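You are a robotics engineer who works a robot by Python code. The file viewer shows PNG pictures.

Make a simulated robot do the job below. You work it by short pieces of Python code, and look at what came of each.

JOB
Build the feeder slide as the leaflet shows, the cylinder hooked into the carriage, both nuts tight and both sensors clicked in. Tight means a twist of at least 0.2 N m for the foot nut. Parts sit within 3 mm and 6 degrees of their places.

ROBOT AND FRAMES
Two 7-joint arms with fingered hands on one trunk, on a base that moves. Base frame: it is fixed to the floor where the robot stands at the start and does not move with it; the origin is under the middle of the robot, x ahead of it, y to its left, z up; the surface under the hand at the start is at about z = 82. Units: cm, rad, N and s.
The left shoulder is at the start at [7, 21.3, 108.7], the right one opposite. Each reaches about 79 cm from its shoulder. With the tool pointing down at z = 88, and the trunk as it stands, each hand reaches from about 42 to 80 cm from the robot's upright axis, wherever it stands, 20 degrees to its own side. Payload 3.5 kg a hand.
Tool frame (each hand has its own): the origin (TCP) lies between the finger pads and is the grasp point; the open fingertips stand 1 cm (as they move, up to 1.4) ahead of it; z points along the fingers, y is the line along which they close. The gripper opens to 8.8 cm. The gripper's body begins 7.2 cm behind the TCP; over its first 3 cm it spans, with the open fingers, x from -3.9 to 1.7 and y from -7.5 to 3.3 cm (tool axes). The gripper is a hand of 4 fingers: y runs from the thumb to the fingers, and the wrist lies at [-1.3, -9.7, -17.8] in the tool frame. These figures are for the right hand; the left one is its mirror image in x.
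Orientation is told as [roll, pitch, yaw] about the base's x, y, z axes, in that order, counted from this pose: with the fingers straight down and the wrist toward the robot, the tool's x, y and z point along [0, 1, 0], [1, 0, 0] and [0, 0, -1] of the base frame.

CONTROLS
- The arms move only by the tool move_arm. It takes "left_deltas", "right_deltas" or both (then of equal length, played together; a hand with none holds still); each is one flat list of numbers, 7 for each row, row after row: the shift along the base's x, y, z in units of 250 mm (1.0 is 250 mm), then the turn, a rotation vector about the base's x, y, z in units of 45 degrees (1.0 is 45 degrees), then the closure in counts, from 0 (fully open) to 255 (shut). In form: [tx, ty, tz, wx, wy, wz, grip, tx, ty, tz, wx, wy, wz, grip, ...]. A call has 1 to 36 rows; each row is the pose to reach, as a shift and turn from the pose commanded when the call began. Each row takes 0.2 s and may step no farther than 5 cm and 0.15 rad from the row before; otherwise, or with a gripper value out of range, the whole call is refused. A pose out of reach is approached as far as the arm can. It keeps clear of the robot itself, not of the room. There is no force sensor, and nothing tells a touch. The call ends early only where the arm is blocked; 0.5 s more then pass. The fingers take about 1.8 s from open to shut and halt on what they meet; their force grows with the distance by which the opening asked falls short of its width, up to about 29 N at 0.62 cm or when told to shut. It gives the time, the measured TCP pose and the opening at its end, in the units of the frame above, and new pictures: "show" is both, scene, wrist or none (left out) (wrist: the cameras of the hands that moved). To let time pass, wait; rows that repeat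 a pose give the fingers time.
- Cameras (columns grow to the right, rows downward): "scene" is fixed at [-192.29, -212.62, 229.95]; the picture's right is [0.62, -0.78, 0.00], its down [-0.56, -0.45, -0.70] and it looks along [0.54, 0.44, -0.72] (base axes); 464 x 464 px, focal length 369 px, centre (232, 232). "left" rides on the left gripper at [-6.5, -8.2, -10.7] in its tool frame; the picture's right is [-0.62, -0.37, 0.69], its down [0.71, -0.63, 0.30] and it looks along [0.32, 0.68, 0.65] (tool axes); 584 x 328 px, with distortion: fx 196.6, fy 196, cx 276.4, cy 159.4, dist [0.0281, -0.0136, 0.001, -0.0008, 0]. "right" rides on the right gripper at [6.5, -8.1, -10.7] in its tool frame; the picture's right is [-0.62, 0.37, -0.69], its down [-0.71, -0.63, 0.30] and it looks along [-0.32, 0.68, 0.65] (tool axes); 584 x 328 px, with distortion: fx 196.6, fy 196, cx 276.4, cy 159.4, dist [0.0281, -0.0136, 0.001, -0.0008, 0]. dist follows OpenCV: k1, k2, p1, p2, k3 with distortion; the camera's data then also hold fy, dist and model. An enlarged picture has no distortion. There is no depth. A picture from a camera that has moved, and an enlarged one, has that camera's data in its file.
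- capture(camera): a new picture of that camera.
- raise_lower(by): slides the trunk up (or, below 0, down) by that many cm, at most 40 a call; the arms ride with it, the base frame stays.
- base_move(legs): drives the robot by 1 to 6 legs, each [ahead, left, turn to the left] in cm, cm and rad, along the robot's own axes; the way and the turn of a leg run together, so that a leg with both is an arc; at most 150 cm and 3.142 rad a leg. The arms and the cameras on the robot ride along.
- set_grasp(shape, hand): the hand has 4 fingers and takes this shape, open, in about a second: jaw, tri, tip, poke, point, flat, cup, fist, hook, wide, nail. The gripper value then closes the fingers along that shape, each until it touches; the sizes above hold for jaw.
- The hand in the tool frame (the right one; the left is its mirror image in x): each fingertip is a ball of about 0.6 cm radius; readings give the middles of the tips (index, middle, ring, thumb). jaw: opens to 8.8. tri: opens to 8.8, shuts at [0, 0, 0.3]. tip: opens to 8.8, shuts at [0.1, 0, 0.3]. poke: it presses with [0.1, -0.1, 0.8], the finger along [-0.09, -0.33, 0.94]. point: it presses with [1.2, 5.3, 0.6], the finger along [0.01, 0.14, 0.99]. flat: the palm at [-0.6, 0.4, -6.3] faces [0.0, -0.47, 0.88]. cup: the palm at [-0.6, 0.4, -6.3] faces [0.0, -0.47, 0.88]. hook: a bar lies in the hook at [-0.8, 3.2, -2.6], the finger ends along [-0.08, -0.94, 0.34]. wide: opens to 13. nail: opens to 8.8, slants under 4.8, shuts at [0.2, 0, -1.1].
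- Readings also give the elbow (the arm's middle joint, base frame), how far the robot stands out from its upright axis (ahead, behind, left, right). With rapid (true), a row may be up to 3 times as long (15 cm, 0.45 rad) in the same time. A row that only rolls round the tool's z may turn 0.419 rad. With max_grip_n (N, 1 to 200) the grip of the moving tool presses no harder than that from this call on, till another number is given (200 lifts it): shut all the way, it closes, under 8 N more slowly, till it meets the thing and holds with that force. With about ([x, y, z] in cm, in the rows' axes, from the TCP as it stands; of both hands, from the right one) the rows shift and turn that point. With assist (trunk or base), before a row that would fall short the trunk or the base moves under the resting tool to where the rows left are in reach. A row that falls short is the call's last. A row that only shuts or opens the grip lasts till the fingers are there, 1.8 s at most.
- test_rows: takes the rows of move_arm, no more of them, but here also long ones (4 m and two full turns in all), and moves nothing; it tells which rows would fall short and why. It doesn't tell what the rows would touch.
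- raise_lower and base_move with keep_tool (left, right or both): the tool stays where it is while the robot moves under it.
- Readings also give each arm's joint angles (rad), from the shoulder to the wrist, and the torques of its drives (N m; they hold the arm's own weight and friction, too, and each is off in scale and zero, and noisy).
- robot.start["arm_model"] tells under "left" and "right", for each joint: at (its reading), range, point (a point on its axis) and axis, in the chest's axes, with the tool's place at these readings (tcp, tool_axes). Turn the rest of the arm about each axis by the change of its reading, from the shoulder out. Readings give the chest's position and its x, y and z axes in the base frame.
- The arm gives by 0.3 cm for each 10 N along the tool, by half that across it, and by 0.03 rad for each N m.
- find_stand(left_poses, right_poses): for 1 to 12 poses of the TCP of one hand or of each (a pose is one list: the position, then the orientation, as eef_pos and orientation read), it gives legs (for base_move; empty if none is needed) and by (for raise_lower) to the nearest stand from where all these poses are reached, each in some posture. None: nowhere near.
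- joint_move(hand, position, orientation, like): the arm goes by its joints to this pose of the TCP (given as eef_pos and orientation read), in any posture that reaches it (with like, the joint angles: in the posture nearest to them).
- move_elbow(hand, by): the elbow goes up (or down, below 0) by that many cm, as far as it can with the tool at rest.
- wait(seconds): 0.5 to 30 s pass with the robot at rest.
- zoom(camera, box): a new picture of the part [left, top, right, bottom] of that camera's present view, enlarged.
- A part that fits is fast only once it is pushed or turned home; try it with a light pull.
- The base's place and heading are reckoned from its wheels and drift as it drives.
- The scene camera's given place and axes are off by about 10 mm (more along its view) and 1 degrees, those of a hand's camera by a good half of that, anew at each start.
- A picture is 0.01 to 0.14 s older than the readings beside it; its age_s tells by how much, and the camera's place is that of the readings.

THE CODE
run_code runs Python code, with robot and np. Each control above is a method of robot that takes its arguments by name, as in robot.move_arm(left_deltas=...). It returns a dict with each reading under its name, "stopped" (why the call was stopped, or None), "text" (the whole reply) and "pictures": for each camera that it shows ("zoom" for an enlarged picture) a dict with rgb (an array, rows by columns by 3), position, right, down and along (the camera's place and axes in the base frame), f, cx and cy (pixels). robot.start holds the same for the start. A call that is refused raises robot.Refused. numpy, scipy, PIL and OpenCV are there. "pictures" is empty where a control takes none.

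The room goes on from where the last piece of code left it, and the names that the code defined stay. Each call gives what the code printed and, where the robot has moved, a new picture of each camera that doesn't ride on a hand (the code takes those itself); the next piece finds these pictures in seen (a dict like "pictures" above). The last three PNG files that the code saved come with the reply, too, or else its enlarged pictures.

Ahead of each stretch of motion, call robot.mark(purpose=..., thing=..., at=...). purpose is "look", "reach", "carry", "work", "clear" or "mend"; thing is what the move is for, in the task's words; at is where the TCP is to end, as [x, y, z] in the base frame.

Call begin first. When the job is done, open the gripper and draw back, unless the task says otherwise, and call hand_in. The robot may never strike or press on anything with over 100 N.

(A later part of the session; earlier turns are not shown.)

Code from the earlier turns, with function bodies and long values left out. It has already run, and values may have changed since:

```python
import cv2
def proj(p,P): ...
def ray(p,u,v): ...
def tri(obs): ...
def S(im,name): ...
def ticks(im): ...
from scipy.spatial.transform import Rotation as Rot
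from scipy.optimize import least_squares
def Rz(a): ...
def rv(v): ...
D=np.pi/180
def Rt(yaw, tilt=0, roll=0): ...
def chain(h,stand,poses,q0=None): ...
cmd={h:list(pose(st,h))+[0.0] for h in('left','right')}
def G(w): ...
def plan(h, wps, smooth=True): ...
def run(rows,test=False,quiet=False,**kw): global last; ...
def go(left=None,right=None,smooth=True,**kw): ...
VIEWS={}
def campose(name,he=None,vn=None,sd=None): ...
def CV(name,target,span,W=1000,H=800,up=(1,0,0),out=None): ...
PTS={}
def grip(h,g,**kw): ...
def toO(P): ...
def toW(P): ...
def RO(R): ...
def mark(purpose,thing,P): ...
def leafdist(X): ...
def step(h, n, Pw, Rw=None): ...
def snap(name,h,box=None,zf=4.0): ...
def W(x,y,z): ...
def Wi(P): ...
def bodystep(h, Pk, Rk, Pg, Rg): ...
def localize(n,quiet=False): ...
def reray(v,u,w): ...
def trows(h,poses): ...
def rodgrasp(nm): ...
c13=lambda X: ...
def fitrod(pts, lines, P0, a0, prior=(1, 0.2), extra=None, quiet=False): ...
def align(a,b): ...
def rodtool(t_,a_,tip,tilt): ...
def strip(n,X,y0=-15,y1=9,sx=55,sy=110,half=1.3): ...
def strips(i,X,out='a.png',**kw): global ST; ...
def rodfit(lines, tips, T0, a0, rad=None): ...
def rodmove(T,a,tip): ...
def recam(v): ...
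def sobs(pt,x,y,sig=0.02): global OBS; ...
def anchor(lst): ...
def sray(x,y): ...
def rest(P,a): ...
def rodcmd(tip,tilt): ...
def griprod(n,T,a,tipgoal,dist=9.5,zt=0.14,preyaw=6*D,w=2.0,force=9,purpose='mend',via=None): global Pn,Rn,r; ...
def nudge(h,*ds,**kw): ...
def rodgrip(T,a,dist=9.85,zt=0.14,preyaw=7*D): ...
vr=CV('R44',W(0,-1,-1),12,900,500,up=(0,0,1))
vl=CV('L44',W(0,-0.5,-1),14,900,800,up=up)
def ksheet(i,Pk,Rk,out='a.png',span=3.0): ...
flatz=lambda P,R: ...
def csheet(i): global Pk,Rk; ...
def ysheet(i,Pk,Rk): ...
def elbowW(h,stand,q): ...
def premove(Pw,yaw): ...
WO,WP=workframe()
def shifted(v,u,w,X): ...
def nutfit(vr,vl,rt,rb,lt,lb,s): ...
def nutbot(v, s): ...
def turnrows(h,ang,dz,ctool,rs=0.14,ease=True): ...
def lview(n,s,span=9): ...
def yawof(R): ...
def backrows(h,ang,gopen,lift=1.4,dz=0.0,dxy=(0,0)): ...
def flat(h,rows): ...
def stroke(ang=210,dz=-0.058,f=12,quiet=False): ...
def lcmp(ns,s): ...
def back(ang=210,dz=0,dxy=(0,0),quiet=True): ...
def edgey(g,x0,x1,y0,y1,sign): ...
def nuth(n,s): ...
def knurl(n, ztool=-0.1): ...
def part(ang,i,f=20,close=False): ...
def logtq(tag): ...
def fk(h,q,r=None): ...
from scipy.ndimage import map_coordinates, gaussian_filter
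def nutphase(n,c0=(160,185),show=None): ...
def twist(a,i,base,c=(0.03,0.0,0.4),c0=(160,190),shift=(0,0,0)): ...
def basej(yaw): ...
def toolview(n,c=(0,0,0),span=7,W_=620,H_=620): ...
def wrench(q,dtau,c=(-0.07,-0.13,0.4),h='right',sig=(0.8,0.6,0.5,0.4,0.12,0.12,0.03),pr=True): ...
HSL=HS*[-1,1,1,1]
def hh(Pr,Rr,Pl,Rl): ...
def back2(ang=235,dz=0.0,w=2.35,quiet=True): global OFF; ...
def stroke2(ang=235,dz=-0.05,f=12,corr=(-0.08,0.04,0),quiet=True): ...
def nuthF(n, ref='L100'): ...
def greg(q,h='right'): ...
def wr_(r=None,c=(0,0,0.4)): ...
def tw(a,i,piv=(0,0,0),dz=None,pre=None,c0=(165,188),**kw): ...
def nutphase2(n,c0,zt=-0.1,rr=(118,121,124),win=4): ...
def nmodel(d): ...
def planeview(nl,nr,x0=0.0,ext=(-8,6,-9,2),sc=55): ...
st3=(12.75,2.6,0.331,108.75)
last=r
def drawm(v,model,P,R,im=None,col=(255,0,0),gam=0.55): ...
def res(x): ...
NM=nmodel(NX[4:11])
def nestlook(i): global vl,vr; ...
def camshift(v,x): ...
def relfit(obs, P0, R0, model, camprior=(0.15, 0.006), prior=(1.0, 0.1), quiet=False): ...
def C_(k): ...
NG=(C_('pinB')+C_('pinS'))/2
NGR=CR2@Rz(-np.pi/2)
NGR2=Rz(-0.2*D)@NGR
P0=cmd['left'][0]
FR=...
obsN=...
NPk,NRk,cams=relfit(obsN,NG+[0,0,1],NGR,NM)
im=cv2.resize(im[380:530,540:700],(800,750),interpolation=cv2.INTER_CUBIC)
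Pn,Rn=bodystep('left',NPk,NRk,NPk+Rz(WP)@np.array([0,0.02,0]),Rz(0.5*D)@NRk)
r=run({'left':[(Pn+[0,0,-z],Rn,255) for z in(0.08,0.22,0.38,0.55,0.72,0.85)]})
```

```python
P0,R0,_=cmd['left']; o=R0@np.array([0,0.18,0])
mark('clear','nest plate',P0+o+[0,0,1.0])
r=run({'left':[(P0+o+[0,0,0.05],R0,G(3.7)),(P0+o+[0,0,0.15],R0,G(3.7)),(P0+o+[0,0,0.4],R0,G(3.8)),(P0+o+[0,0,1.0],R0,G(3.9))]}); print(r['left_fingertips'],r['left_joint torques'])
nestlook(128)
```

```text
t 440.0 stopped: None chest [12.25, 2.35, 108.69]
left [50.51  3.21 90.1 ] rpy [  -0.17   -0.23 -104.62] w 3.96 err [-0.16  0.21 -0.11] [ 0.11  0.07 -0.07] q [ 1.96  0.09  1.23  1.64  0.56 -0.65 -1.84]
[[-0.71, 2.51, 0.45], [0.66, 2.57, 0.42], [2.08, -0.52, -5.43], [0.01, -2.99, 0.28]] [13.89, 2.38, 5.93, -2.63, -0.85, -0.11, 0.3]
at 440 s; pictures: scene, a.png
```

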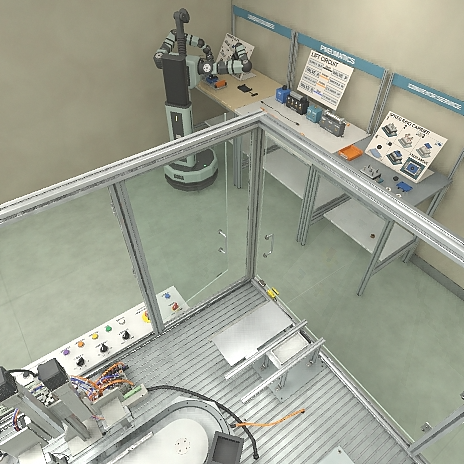

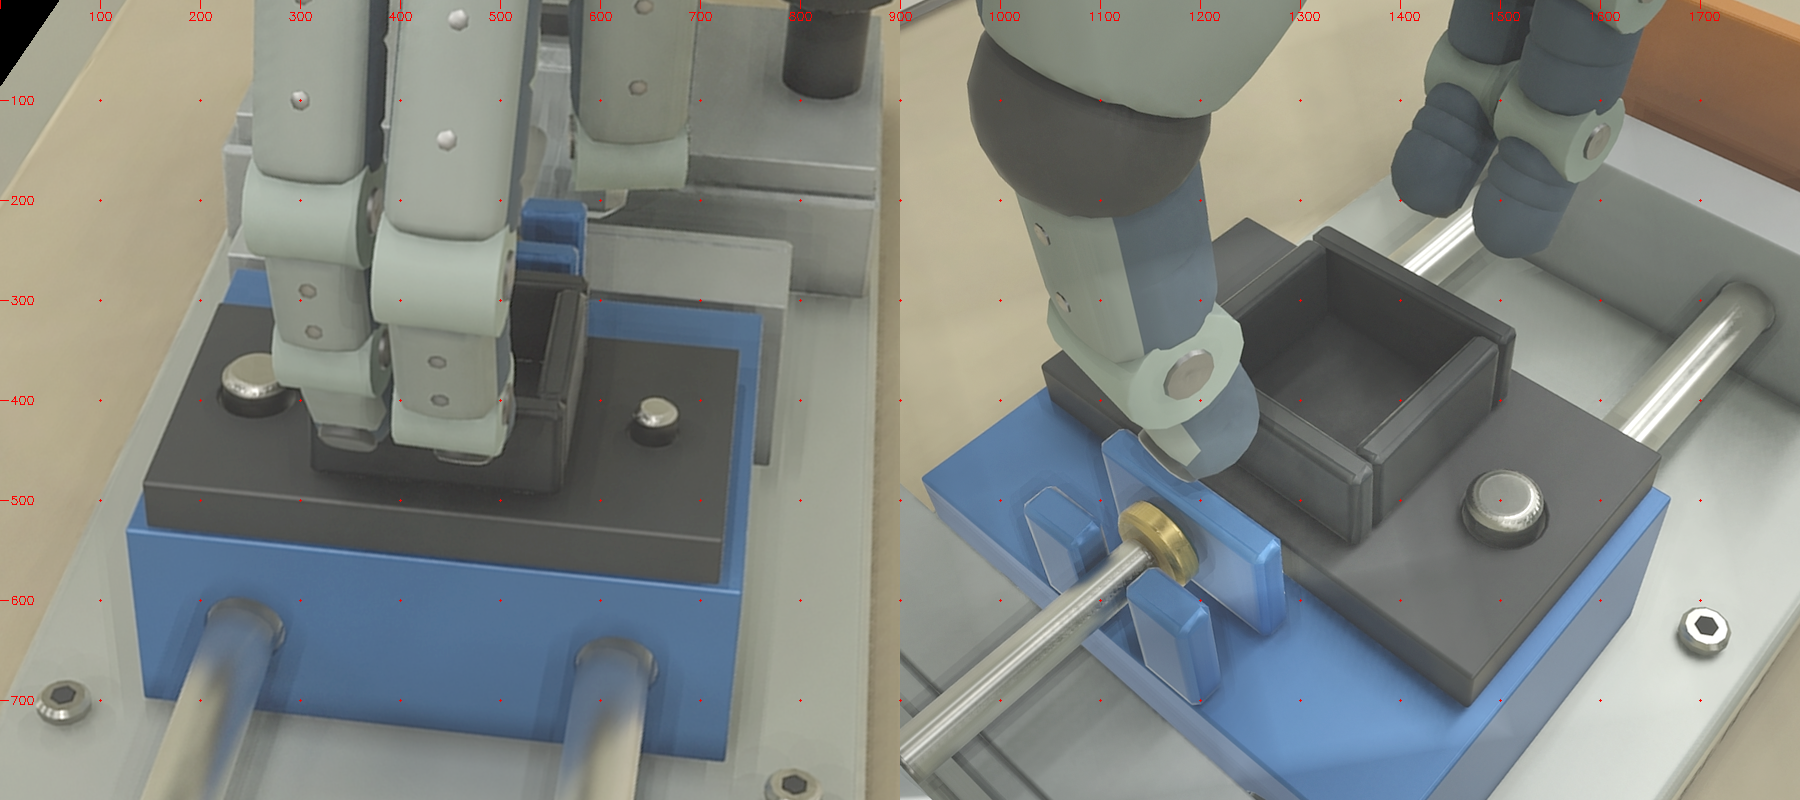

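```python
obsN=[(vr,[(PTS['scrD'],63,696),(PTS['scrC'],794,783),(C_('c1'),127,529),(C_('c2'),741,591),(C_('b1'),145,697),(C_('b2'),725,760),(C_('c3'),762,315),('D',144,483),('Db',147,526),('A',721,540),('Ab',718,583),('B',739,351),('C',219,304)]),
      (vl,[(PTS['scrD'],807,626),(C_('c3'),22,477),(C_('c1'),770,497),(C_('b1'),730,612),('A',346,218),('B',142,367),('C',570,671),('Cb',569,707),('D',761,455)])]
NPk,NRk,cams=relfit(obsN,NG+[0,0,-0.35],NGR,NM)
print('nest top rel. pin tops (work)',Rz(-WP)@(NPk-NG),'rot',Rz(-WP)@Rot.from_matrix(NRk@NGR.T).as_rotvec()/D)
def seenin(X,span,dmax=45):
    c=[]
    for n,V in VIEWS.items():
        try:
            v=CV(n,X,span,30,30); o,_=campose(n)
            if (v['rgb'].sum(2)>0).mean()>0.95 and np.linalg.norm(o-X)<dmax: c.append((n,round(np.linalg.norm(o-X)),v['rgb']))
        except Exception as e: pass
    return c
for nm in('led1','led2'):
    c=seenin(PTS[nm],6); c=[(n,d) for n,d,im in c if ((im[...,0].astype(int)-im[...,2])>80).sum()>15]; print(nm,c)
```

```text
cost 28.1 n 62 max 2.2 sd [0.01 0.01 0.01] [0.26 0.16 0.13] cams [(array([-0.1 , -0.1 , -0.07]), array([ 0.11,  0.11, -0.19])), (array([-0.11, -0.04, -0.03]), array([ 0.07,  0.02, -0.2 ]))]
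nest top rel. pin tops (work) [-0.01 -0.07 -0.37] rot [-0.04  0.27  0.19]
led1 [('L58', 36), ('R65', 36), ('R74', 35), ('R84', 36), ('R85', 36), ('R86', 36), ('R88', 35), ('R89', 35), ('R90', 36), ('R94', 40), ('L94', 40), ('R95', 40), ('L95', 40), ('L98', 40), ('L99', 40), ('L100', 40), ('L101', 40), ('L102', 40), ('L104', 40), ('L106', 40), ('L108', 40), ('L110', 40), ('L111', 40), ('L112', 40), ('R113', 30), ('R116', 30), ('R117', 29), ('L120', 40), ('L121', 40)]
led2 [('R9', 41), ('R49', 36), ('R50', 36), ('L50', 29), ('L58', 30), ('R58', 44), ('R74', 29), ('R78', 29), ('R79', 28), ('R81', 28), ('R82', 28), ('R91', 28), ('R92', 28), ('R93', 28), ('R94', 34), ('L94', 33), ('R95', 34), ('L95', 34), ('L98', 33), ('R99', 29), ('L99', 33), ('L100', 33), ('L101', 33), ('L102', 34), ('L104', 33), ('L106', 34), ('L108', 34), ('L110', 34), ('L111', 34), ('L112', 33), ('R113', 29), ('L120', 34), ('L121', 34)]
at 440 s; pictures: none, as the robot has not moved
```

```python
SV={}
def grid(items,span,n=380,cols=4,out='a.png',gam=0.8):
    ims=[]
    for vn,X in items:
        v=CV(vn,X,span,n,n,up=(0,0,1)); SV[len(ims)]=v; im=((v['rgb']/255.)**gam*255).astype(np.uint8).copy(); cv2.putText(im,vn,(3,n-6),0,0.5,(255,0,0),1); ims.append(im)
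    while len(ims)%cols: ims.append(np.zeros((n,n,3),np.uint8))
    S(ticks(np.vstack([np.hstack(ims[i:i+cols]) for i in range(0,len(ims),cols)])),out)
a1=PTS['led1']-[0,0,0.7]; a2=PTS['led2']-[0,0,1.0]
grid([('L95',a1),('L58',a1),('R95',a1),('R117',a1),('L95',a2),('L58',a2),('R95',a2),('R82',a2)],4.5,400); SV1=dict(SV)
p1=W(-0.08,18.9,2.7); p2=W(-0.08,26.55,2.7)
grid([('L95',p1),('L58',p1),('R95',p1),('R86',p1),('L95',p2),('L58',p2),('R95',p2),('L86',p2)],4.5,400,out='b.png',gam=0.6); SV2=dict(SV)
```

```text
at 440 s; pictures: a.png, b.png
```

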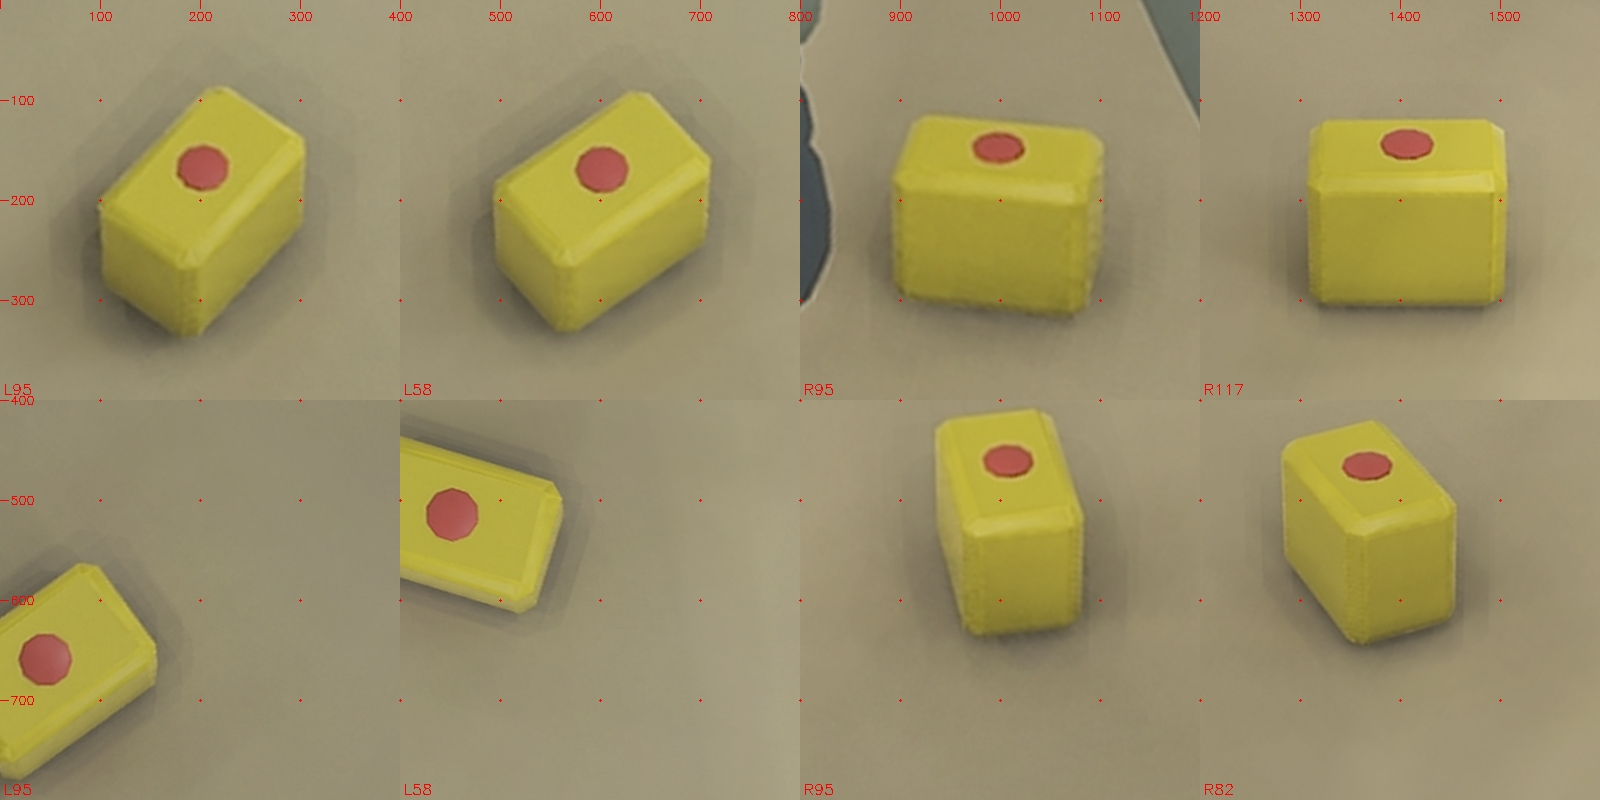

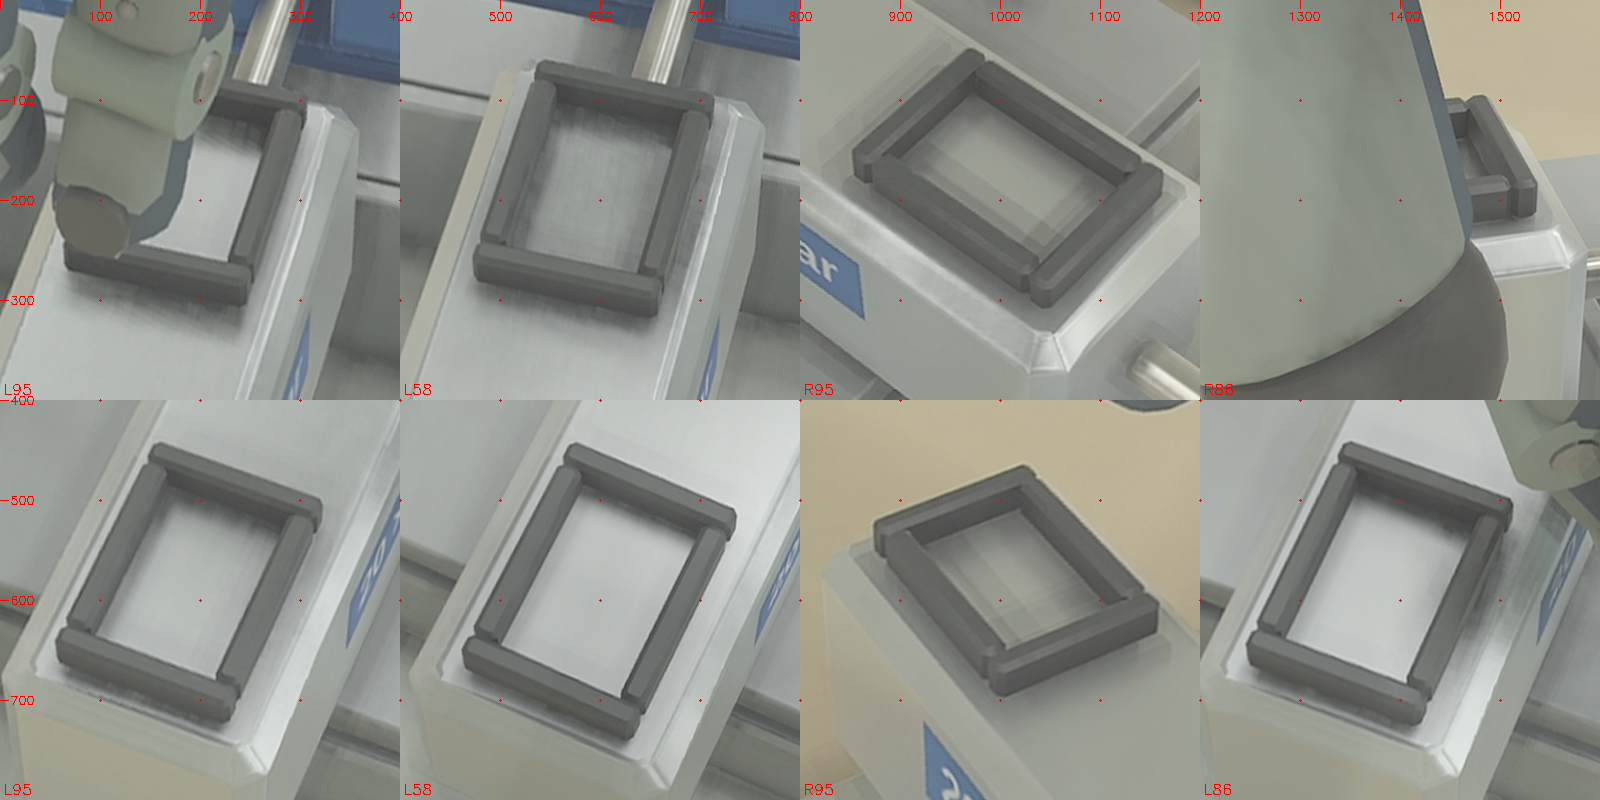

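```python
from scipy.spatial import ConvexHull
from skimage import measure as skm
```

```text
Traceback (most recent call last):
  File "code194", line 2, in <module>
    from skimage import measure as skm
ModuleNotFoundError: No module named 'skimage'
at 440 s; pictures: none, as the robot has not moved
```

```python
from scipy.spatial import ConvexHull
def boxv(L_,Wd,H,c):
    # chamfered box, x long, z up, origin in the middle of its underside
    V=[]
    for sx in(-1,1):
        for sy in(-1,1):
            for sz in(-1,1):
                for k in range(3):
                    e=np.array([L_/2,Wd/2,H/2])-c; e[k]+=c; V.append(e*[sx,sy,sz]+[0,0,H/2])
    return np.array(V)
def projN(v,X):
    d=X-np.array(v['position']); z=d@np.array(v['along']); return np.c_[v['cx']+v['f']*(d@np.array(v['right']))/z,v['cy']+v['f']*(d@np.array(v['down']))/z],z.mean()
def ycont(v,step=6):
    im=cv2.GaussianBlur(v['rgb'].astype(np.float32),(0,0),1.0); R_,G_,B_=im[...,0],im[...,1],im[...,2]
    s=((R_+G_)/2-B_)/np.maximum((R_+G_)/2,1); red=(R_-G_)/np.maximum(R_,1)>0.25
    m=((s>0.47)|red).astype(np.uint8); m=cv2.morphologyEx(m,cv2.MORPH_CLOSE,np.ones((5,5),np.uint8))
    cs,_=cv2.findContours(m,cv2.RETR_EXTERNAL,cv2.CHAIN_APPROX_NONE); c=max(cs,key=cv2.contourArea)[:,0].astype(float)
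    rm=cv2.morphologyEx(red.astype(np.uint8),cv2.MORPH_OPEN,np.ones((3,3),np.uint8)); led=np.argwhere(rm)[:,::-1].mean(0) if rm.sum()>50 else None
    return c[::step],led
def hulld(uv,pts):
    eq=ConvexHull(uv).equations; return (pts@eq[:,:2].T+eq[:,2]).max(1)
a2=np.array([56.6,27.3,82.9]); 
c2=tri([(SV1[4],45,259),(SV1[6],208,61),(SV1[7],167,66)]) if False else None
def triq(L):
    A_=np.zeros((3,3)); b=np.zeros(3)
    for v,u,w in L: d=ray(v,u,w); M=np.eye(3)-np.outer(d,d); A_+=M; b+=M@v['position']
    return np.linalg.solve(A_,b)
l2=triq([(SV1[4],45,259),(SV1[5],52,114),(SV1[6],208,61),(SV1[7],167,66)]); l1=triq([(SV1[0],203,168),(SV1[1],202,169),(SV1[2],199,148),(SV1[3],207,144)]); print(l1,l2)
SS=[[CV(n,l-[0,0,0.8],4.5,400,400,up=(0,0,1)) for n in ns] for l,ns in((l1,('L95','L58','R95','R117')),(l2,('L95','L58','R95','R82')))]
CS=[[ycont(v) for v in vs] for vs in SS]
def res(x):
    dims=x[:4]; Vb=boxv(*dims); out=[]
    for j in range(2):
        P=x[4+4*j:7+4*j]; R=Rz(x[7+4*j])
        for i,(v,(c,led)) in enumerate(zip(SS[j],CS[j])):
            sh=x[12+8*j+2*i:14+8*j+2*i]; uv,z=projN(v,P+Vb@R.T); out+=list(hulld(uv+sh,c)*z/v['f']/0.03)
            out+=list((projN(v,(P+[0,0,dims[2]+0.02])[None])[0][0]+sh-led)*z/v['f']/0.015)+list(sh*z/v['f']/0.06)
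    return np.array(out)
best=None
for y1 in(100,):
    for y2 in(40,70,100):
        s_=least_squares(res,np.r_[2.1,1.35,1.75,0.12,l1-[0,0,1.75],y1*D,l2-[0,0,1.75],y2*D,np.zeros(16)],loss='soft_l1')
        if best is None or s_.cost<best.cost: best=s_
x=best.x; print(best.cost,len(best.fun),x[:4],x[4:7],x[7]/D,x[8:11],x[11]/D,x[12:].round(0)); SD=x[:4].copy(); SEN=[(x[4:7].copy(),x[7]),(x[8:11].copy(),x[11])]
```

```text
[71.61 22.77 83.7 ] [58.09 30.72 83.77]
45.323847526105965 869 [2.18 1.38 1.78 0.14] [71.59 22.78 81.92] 107.42318437599337 [58.1  30.73 81.97] 66.8695287363122 [-2.  2. -1.  1. -2.  0.  6. -3.  2.  1. -2.  1.  2.  4.  2. -4.]
at 440 s; pictures: none, as the robot has not moved
```

```python
P0,R0,_=cmd['left']; SH=SD[2]
Ps_,ys=SEN[0]; Rgl=Rt(ys-np.pi/2); Pgl=Ps_+[0,0,SH-0.15]; Pl=toO(Pgl)+[0.12,-0.05,0.05]
wl=[(P0+[0,0,2.5],None,None,1.3),(P0+[5,4,6],RO(Rt(-80*D)),G(3.6),2.4),(Pl+[-2,-2,9],RO(Rt(5*D)),G(3.4),2.6),(Pl+[0,0,3.0],RO(Rgl),G(3.2),1.8)]
rl=plan('left',wl); print(len(rl),min(hh(*cmd['right'][:2],p,R_) for p,R_,g in rl),'wall',max(Wi(toW(p+R_@[1.3,-9.7,-17.8]))[1] for p,R_,g in rl),'leaf',min(min(leafdist(toW(p)+R_@s_[:3])-s_[3] for s_ in HSL) for p,R_,g in rl+[(Pl,RO(Rgl),0)]))
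t=run({'left':rl+[(Pl,RO(Rgl),G(3))]},test=True)
el=[elbowW('left',st3,q_) for q_,e_ in chain('left',st3,[(toW(p),R_) for p,R_,g in rl[::3]]+[(Pgl,Rgl)],q0=np.array(last['left_joint angles']))]; print(np.round(el,1)[:,1])
if 'fall short' not in t['text'] and max(e[1] for e in el)<45:
    mark('reach','first sensor',Pl)
    r=run({'left':rl}); print(r['left_fingertips'],Wi(toW(r['left_elbow'])))
    snap('L129','left',[170,80,420,328],6); snap('R129','right',[240,50,350,150],6)
    v=CV('L129',Ps_+[0,0,0.9],6,600,600,up=(0,0,1)); v129=v
    def drawbox(v,P,R,V,im=None,col=(255,0,0)):
        if im is None: im=((v['rgb']/255.)**0.8*255).astype(np.uint8).copy()
        uv,_=projN(v,P+V@R.T); h=ConvexHull(uv); cv2.polylines(im,[np.round(uv[h.vertices]*16).astype(np.int32)],True,col,1,cv2.LINE_AA,4); return im
    v2=CV('R129',W(0,22.7,2.7),13,800,600,up=(0,0,1))
    S(ticks(np.hstack([drawbox(v,Ps_,Rz(ys),boxv(*SD)),v2['rgb']])),'a.png')
```

```text
23 5.4 wall 29.88497045018917 leaf 4.587189704524031
24 rows; every row is in reach
left fingertips at the last pose, as now bent (base frame): [[73.7, 22.8, 83.1], [73.4, 24.2, 83.1], [70.0, 24.6, 88.9], [68.4, 21.9, 83.2]]
[35.2 36.6 38.3 39.4 39.3 38.  36.  34.8 34.8]
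t 445.0 stopped: None chest [12.29, 2.26, 108.93]
left [71.28 22.7  86.48] rpy [-0.11  0.23 17.48] w 3.2 err [-0.   -0.01 -0.12] [-0.18  0.18  0.05] q [ 1.83  0.04  1.15  1.18  1.01  0.19 -0.42]
[[-0.71, 2.36, 0.4], [0.75, 2.21, 0.24], [2.09, -0.69, -4.78], [0.03, -2.31, 0.3]] [-18.58  35.25  28.85]
at 445 s; pictures: scene, a.png
```

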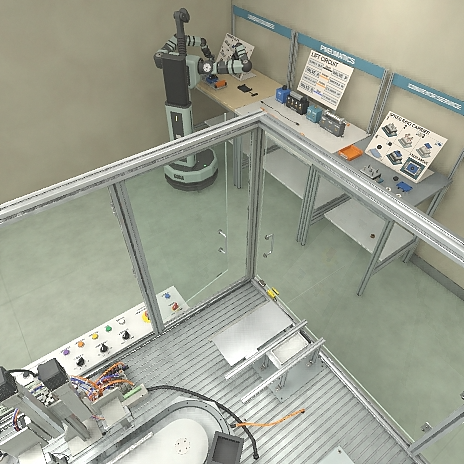

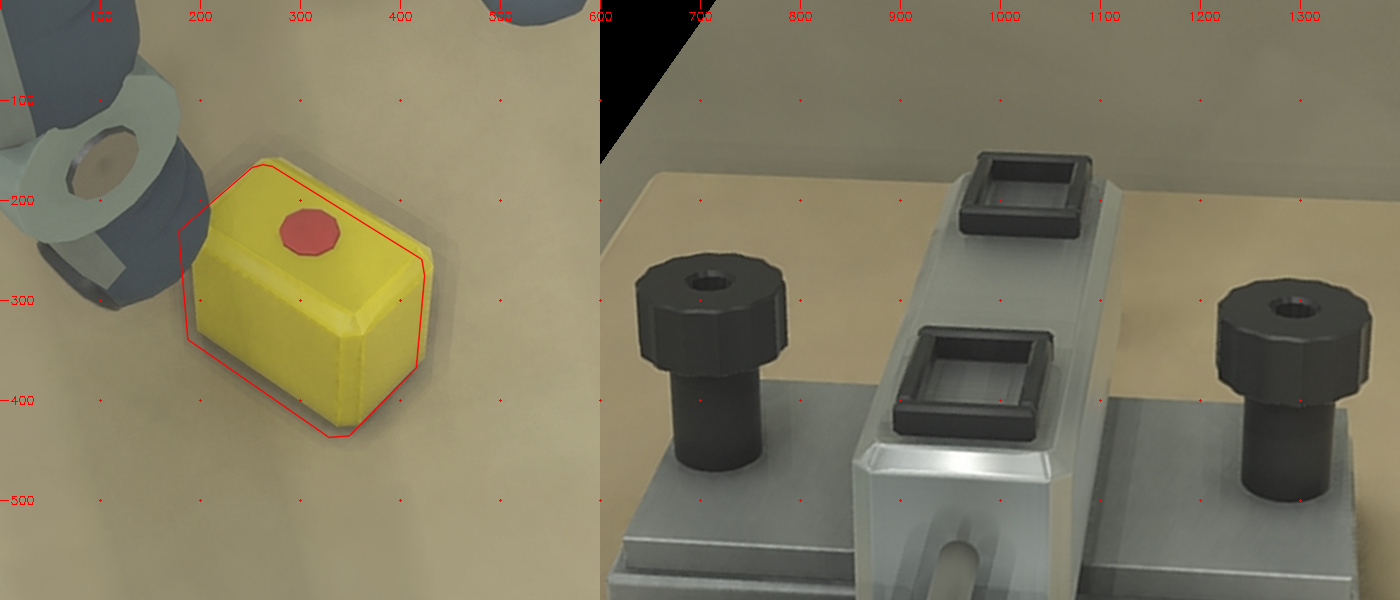

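```python
SB_=boxv(*SD)
def senfit(views,P0,R0,prior=(0.4,0.4,0.4,0.1,0.1,0.1),shs=0.0,quiet=False):
    cs=[ycont(v,4) for v in views]; pr=np.array(prior)
    def res(x):
        P=P0+x[:3]; R=rv(x[3:6])@R0; out=[]
        for v,(c,led) in zip(views,cs):
            uv,z=projN(v,P+SB_@R.T); d=hulld(uv,c)*z/v['f']/0.025; out+=list(np.sign(d)*np.sqrt(np.log1p(d*d))*0.6)
            if led is not None and not v.get('noled'): out+=list((projN(v,(P+R@[0,0,SH+0.02])[None])[0][0]-led)*z/v['f']/0.015)
        return np.array(out+list(x/pr))
    s=least_squares(res,np.zeros(6),x_scale=[1,1,1,.3,.3,.3]); sd=np.sqrt(np.diag(np.linalg.inv(s.jac.T@s.jac)))
    if not quiet: print('senfit cost',round(s.cost,1),len(s.fun),'d',s.x[:3].round(2),(s.x[3:]/D).round(1),'sd',sd[:3].round(3),(sd[3:]/D).round(1))
    return P0+s.x[:3],rv(s.x[3:])@R0
Pk,Rk=senfit([v129],Ps_,Rz(ys),prior=(0.2,0.2,0.01,0.001,0.001,0.05))
yk=np.arctan2(Rk[1,0],Rk[0,0]); Rgl=Rt(yk-np.pi/2); Pgl=Pk+[0,0,SH-0.15]-Rgl@np.array([0,-0.1,0])
Pn,Rn=step('left','L129',Pgl,Rgl); print(Pn,cmd['left'][0])
r=go(left=[(Pn+[0,0,1.2],Rn,G(2.9),1.0),(Pn,None,G(2.5),0.6)])
r=grip('left',255,max_grip_n=10); print(r['left_gripper_width'])
snap('L130','left',[170,80,420,328],6); v130=CV('L130',Pk+[0,0,0.9],6,600,600,up=(0,0,1))
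S(ticks(np.hstack([drawbox(v129,Pk,Rk,SB_),drawbox(v130,Pk,Rk,SB_)])),'a.png')
```

```text
senfit cost 11.7 178 d [ 0.14  0.06 -0.  ] [ 0.  -0.   0.1] sd [0.01 0.01 0.01] [0.1 0.1 0.6]
[71.4  22.75 83.66] [71.28 22.71 86.6 ]
t 446.2 stopped: None chest [12.29, 2.25, 108.93]
left [71.11 22.95 83.5 ] rpy [ 0.06 -0.34 17.36] w 2.26 err [-0.29  0.2  -0.16] [-0.02 -0.13 -0.2 ] q [ 1.78  0.03  1.11  1.17  0.96  0.23 -0.42]
t 447.3 stopped: None chest [12.28, 2.25, 108.93]
left [71.13 22.92 83.47] rpy [ 0.06 -0.23 17.36] w 0.79 err [-0.27  0.17 -0.19] [-0.06 -0.02 -0.2 ] q [ 1.78  0.03  1.11  1.17  0.96  0.23 -0.42]
[[-0.79, 1.07, 0.4], [0.7, 1.18, 0.28], [2.14, -0.61, -4.87], [-0.02, -1.26, 0.33]]
0.79
at 447 s; pictures: scene, a.png
```

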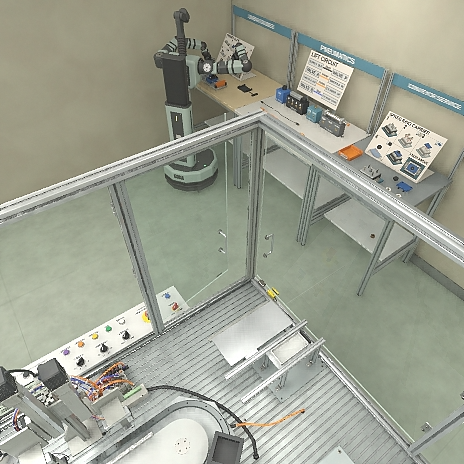

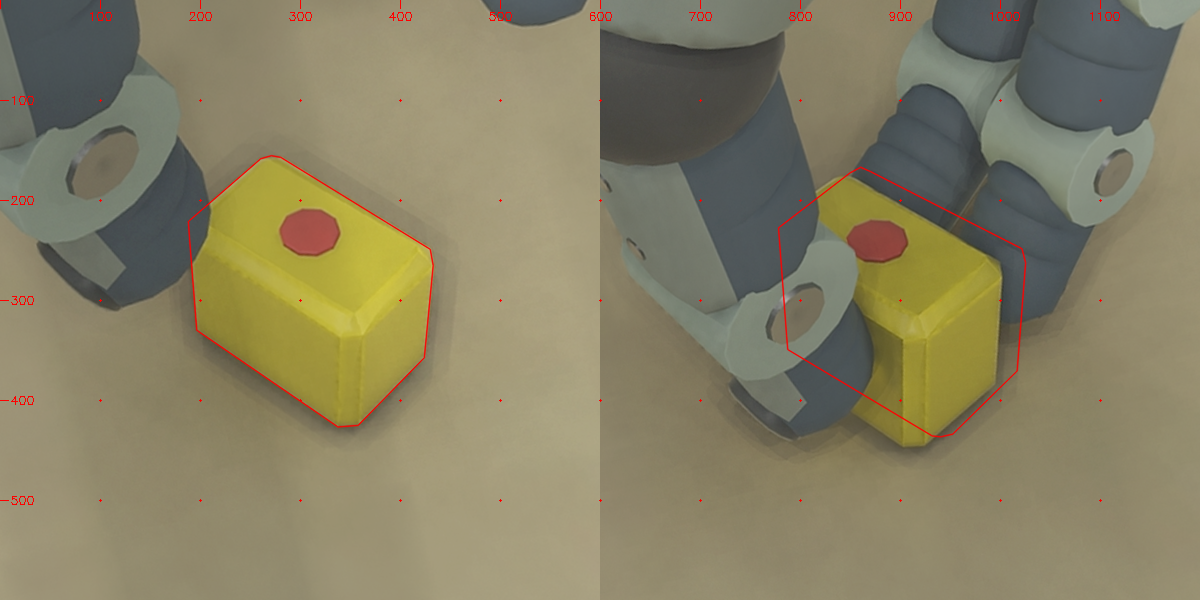

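```python
def dcont(v,step=4,thr=None):
    g=cv2.GaussianBlur(v['rgb'].astype(np.float32).mean(2),(0,0),0.8); n=g.shape[0]
    if thr is None: lo=np.percentile(g,4); thr=lo+22
    m=cv2.morphologyEx((g<thr).astype(np.uint8),cv2.MORPH_CLOSE,np.ones((7,7),np.uint8))
    cs,_=cv2.findContours(m,cv2.RETR_EXTERNAL,cv2.CHAIN_APPROX_NONE)
    c=max(cs,key=lambda c:cv2.contourArea(cv2.convexHull(c))*(cv2.pointPolygonTest(cv2.convexHull(c),(g.shape[1]/2,n/2),False)>0))[:,0].astype(float); return c[::step]
PV=[[CV(n,p,4.5,400,400,up=(0,0,1)) for n in ns] for p,ns in((p1,('L58','R95','R129')),(p2,('L95','L58','R95','R129')))]
PC=[[dcont(v) for v in vs] for vs in PV]
nv=['L58','R95','R129','L95']
def res(x):
    Vb=boxv(x[0],x[1],x[2]+0.07,0.07)-[0,0,0.07]; Vb[:,2]=np.maximum(Vb[:,2],0); out=[]
    for j in range(2):
        P=np.r_[x[3+2*j:5+2*j],x[7]]; R=Rz(x[8])
        for v,c in zip(PV[j],PC[j]):
            sh=x[9+3*nv.index(v['name']):][:3]; uv,z=projN(v,P+sh+Vb@R.T); out+=list(hulld(uv,c)*z/v['f']/0.025)
    return np.array(out+list(x[9:]/np.repeat([0.05,0.03,0.15,0.03],3)))
s_=least_squares(res,np.r_[2.85,2.05,0.4,p1[:2],p2[:2],WO[2]+2.57,WP+np.pi/2,np.zeros(12)],loss='soft_l1'); x=s_.x
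PKD=x[:3].copy(); PK=[np.r_[x[3:5],x[7]],np.r_[x[5:7],x[7]]]; PKY=x[8]; PB_=boxv(x[0],x[1],x[2]+0.07,0.07)-[0,0,0.07]; PB_[:,2]=np.maximum(PB_[:,2],0)
print(s_.cost,len(s_.fun),PKD,Wi(PK[0]),Wi(PK[1]),(PKY-WP)/D,x[9:].round(2))
ims=[drawbox(v,PK[j]+x[9+3*nv.index(v['name']):][:3],Rz(PKY),PB_) for j in range(2) for v in PV[j]]; ims.insert(3,ims[0]*0)
S(np.vstack([np.hstack(ims[:4]),np.hstack(ims[4:])]),'a.png')
```

```text
2049.687645137657 1498 [0.12 0.07 0.02] [-4.44 35.17 27.  ] [-4.44 35.43 27.  ] 90.51875772029632 [  0.13   0.02   0.02 -10.87 -21.58  -8.26  -5.2  -48.97  -8.16   0.02   4.89   2.39]
at 447 s; pictures: a.png
```

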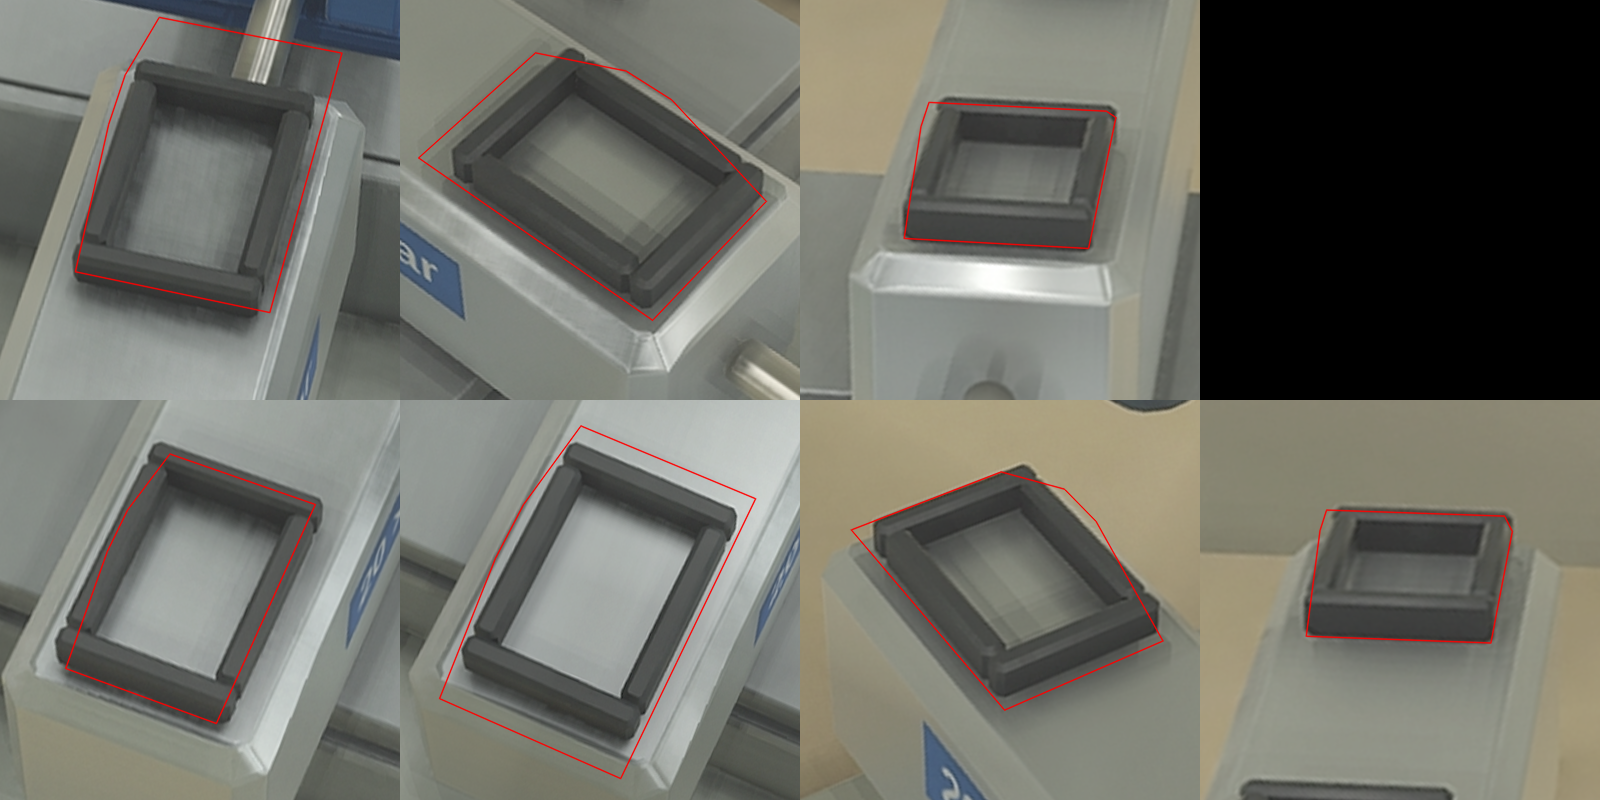

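```python
def pockv(L_,Wd,H,c=0.07):
    V=boxv(L_,Wd,H+c,c)-[0,0,c]; V[:,2]=np.maximum(V[:,2],0); return V
def edgepts(v,uv,win=10,step=6,minG=2.0):
    g=gaussian_filter(v['rgb'].astype(float).mean(2),1.0); h=ConvexHull(uv); V=uv[h.vertices]; out=[]; t=np.arange(-win,win+0.1,0.5); cen=V.mean(0)
    for a,b in zip(V,np.roll(V,-1,0)):
        L_=np.linalg.norm(b-a)
        if L_<14: continue
        e=(b-a)/L_; n=np.array([e[1],-e[0]]); n*=np.sign(n@(a-cen))
        for s in np.arange(6,L_-5,step):
            p=a+e*s; pr=np.mean([map_coordinates(g,[p[1]+n[1]*t+e[1]*k,p[0]+n[0]*t+e[0]*k],order=1) for k in(-2,0,2)],0); d=np.gradient(pr)*2; i=d.argmax()
            if d[i]>minG and 0<i<len(t)-1: out.append(p+n*t[i])
    return np.array(out)
x=np.r_[2.85,2.05,0.42,p1[:2],p2[:2],WO[2]+2.57,WP+np.pi/2,np.zeros(12)]
def shf(x,v): return x[9+3*nv.index(v['name']):][:3]
for win in(22,12,6):
    PC=[[edgepts(v,projN(v,np.r_[x[3+2*j:5+2*j],x[7]]+shf(x,v)+pockv(*x[:3])@Rz(x[8]).T)[0],win) for v in PV[j]] for j in range(2)]
    def res(x):
        Vb=pockv(*x[:3]); out=[]
        for j in range(2):
            P=np.r_[x[3+2*j:5+2*j],x[7]]; R=Rz(x[8])
            for v,c in zip(PV[j],PC[j]):
                uv,z=projN(v,P+shf(x,v)+Vb@R.T); d=hulld(uv,c)*z/v['f']/(0.004*win); out+=list(np.sign(d)*np.sqrt(np.log1p(d*d))*0.5)
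        return np.array(out+list(x[9:]/np.repeat([0.05,0.03,0.15,0.03],3)))
    s_=least_squares(res,x); x=s_.x
PKD=x[:3].copy(); PK=[np.r_[x[3:5],x[7]],np.r_[x[5:7],x[7]]]; PKY=x[8]; PB_=pockv(*PKD)
print(s_.cost,len(s_.fun),PKD,Wi(PK[0]),Wi(PK[1]),(PKY-WP)/D,x[9:].round(2))
ims=[drawbox(v,PK[j]+shf(x,v),Rz(PKY),PB_) for j in range(2) for v in PV[j]]; ims.insert(3,ims[0]*0)
S(np.vstack([np.hstack(ims[:4]),np.hstack(ims[4:])]),'a.png')
```

```text
44.85060481372586 747 [3.19 2.13 0.29] [-0.01 18.91  2.78] [-0.03 26.59  2.78] 90.25167260879466 [-0.01 -0.   -0.04 -0.1   0.04 -0.02  0.04  0.09 -0.04  0.1  -0.04  0.03]
at 447 s; pictures: a.png
```

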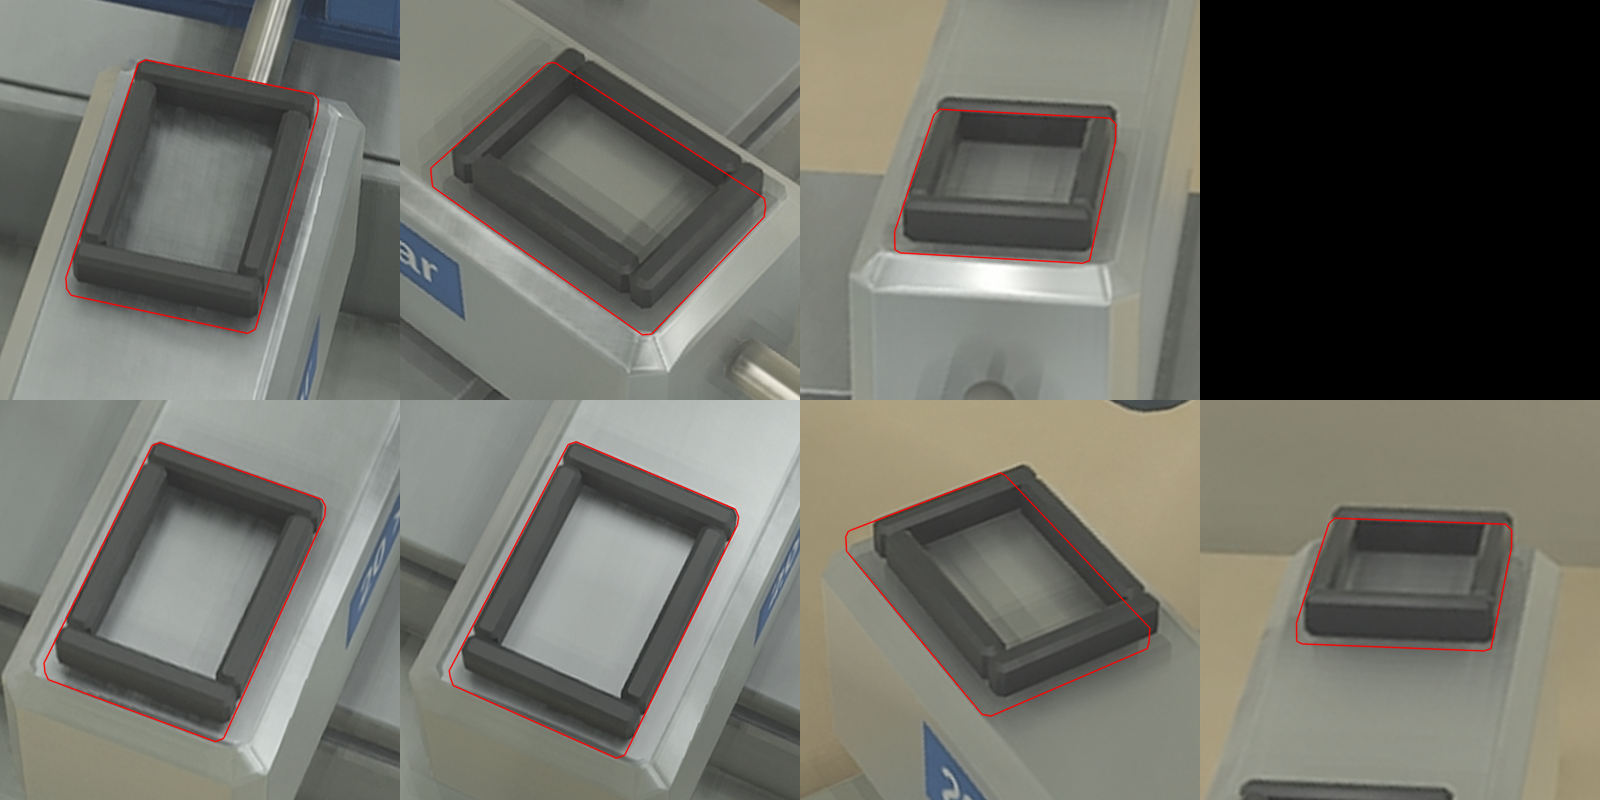

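```python
def edgepts(v,uv,win=10,step=6,minG=0.02):
    g=np.log(gaussian_filter(v['rgb'].astype(float).mean(2),0.8)+1); h=ConvexHull(uv); V=uv[h.vertices]; out=[]; t=np.arange(-win,win+0.1,0.5); cen=V.mean(0)
    for a,b in zip(V,np.roll(V,-1,0)):
        L_=np.linalg.norm(b-a)
        if L_<14: continue
        e=(b-a)/L_; n=np.array([e[1],-e[0]]); n*=np.sign(n@(a-cen))
        for s in np.arange(6,L_-5,step):
            p=a+e*s; pr=np.mean([map_coordinates(g,[p[1]+n[1]*t+e[1]*k,p[0]+n[0]*t+e[0]*k],order=1) for k in(-2,0,2)],0); d=np.gradient(pr)*2; i=d.argmax()
            if d[i]>minG and 0<i<len(t)-1: out.append(p+n*t[i])
    return np.array(out)
# corners: (sign along pocket x = work Y, sign along pocket y = -work X, top?)
CO=[(0,0,-1,-1,1,135,60),(0,0,-1,1,1,317,95),(0,0,1,1,1,263,283),(0,0,1,-1,1,72,243),(0,0,1,1,0,259,319),
    (0,1,1,-1,1,171,46),(0,1,1,1,1,50,151),(0,1,-1,1,1,241,277),(0,1,-1,-1,1,366,168),(0,1,-1,1,0,243,310),
    (0,2,1,1,1,137,97),(0,2,1,-1,1,317,106),(0,2,-1,1,1,103,207),(0,2,-1,-1,1,294,215),(0,2,-1,-1,0,293,251),
    (1,0,-1,-1,1,152,41),(1,0,-1,1,1,325,99),(1,0,1,1,1,235,290),(1,0,1,-1,1,55,232),(1,0,1,1,0,229,325),
    (1,2,1,-1,1,227,63),(1,2,1,1,1,71,121),(1,2,-1,1,1,199,263),(1,2,-1,-1,1,361,199),(1,2,-1,1,0,201,298)]
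def res(x):
    out=[]
    for j,i,sx,sy,tp,u,w in CO:
        v=PV[j][i]; X=np.r_[x[3+2*j:5+2*j],x[7]]+shf(x,v)+Rz(x[8])@[sx*x[0]/2,sy*x[1]/2,tp*x[2]]; uv,z=proj(v,X); out+=list((uv-[u,w])*z/v['f']/0.03)
    return np.array(out+list(x[9:]/np.repeat([0.05,0.03,0.15,0.03],3)))
x=least_squares(res,np.r_[2.85,2.05,0.42,p1[:2],p2[:2],WO[2]+2.8,WP+np.pi/2,np.zeros(12)]).x; print(x[:3],x[7]-WO[2])
for win in(6,4):
    PC=[[edgepts(v,projN(v,np.r_[x[3+2*j:5+2*j],x[7]]+shf(x,v)+pockv(*x[:3])@Rz(x[8]).T)[0],win) for v in PV[j]] for j in range(2)]
    def res(x):
        Vb=pockv(*x[:3]); out=[]
        for j in range(2):
            P=np.r_[x[3+2*j:5+2*j],x[7]]; R=Rz(x[8])
            for v,c in zip(PV[j],PC[j]):
                uv,z=projN(v,P+shf(x,v)+Vb@R.T); d=hulld(uv,c)*z/v['f']/0.025; out+=list(np.sign(d)*np.sqrt(np.log1p(d*d))*0.5)
        return np.array(out+list(x[9:]/np.repeat([0.05,0.03,0.15,0.03],3)))
    s_=least_squares(res,x); x=s_.x
PKD=x[:3].copy(); PK=[np.r_[x[3:5],x[7]],np.r_[x[5:7],x[7]]]; PKY=x[8]; PB_=pockv(*PKD); PKX=x.copy()
print(s_.cost,len(s_.fun),PKD,Wi(PK[0]),Wi(PK[1]),(PKY-WP)/D,x[9:].round(2))
ims=[drawbox(v,PK[j]+shf(x,v),Rz(PKY),PB_) for j in range(2) for v in PV[j]]; ims.insert(3,ims[0]*0)
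S(np.vstack([np.hstack(ims[:4]),np.hstack(ims[4:])]),'a.png')
```

```text
[2.7  2.07 0.52] 2.8002424632575327
13.91222678746022 802 [2.87 2.06 0.44] [ 0.05 18.94  2.84] [ 0.04 26.54  2.84] 90.01896061448512 [-0.1   0.04  0.01  0.03 -0.01 -0.01  0.01 -0.01  0.    0.01 -0.01  0.01]
at 447 s; pictures: a.png
```

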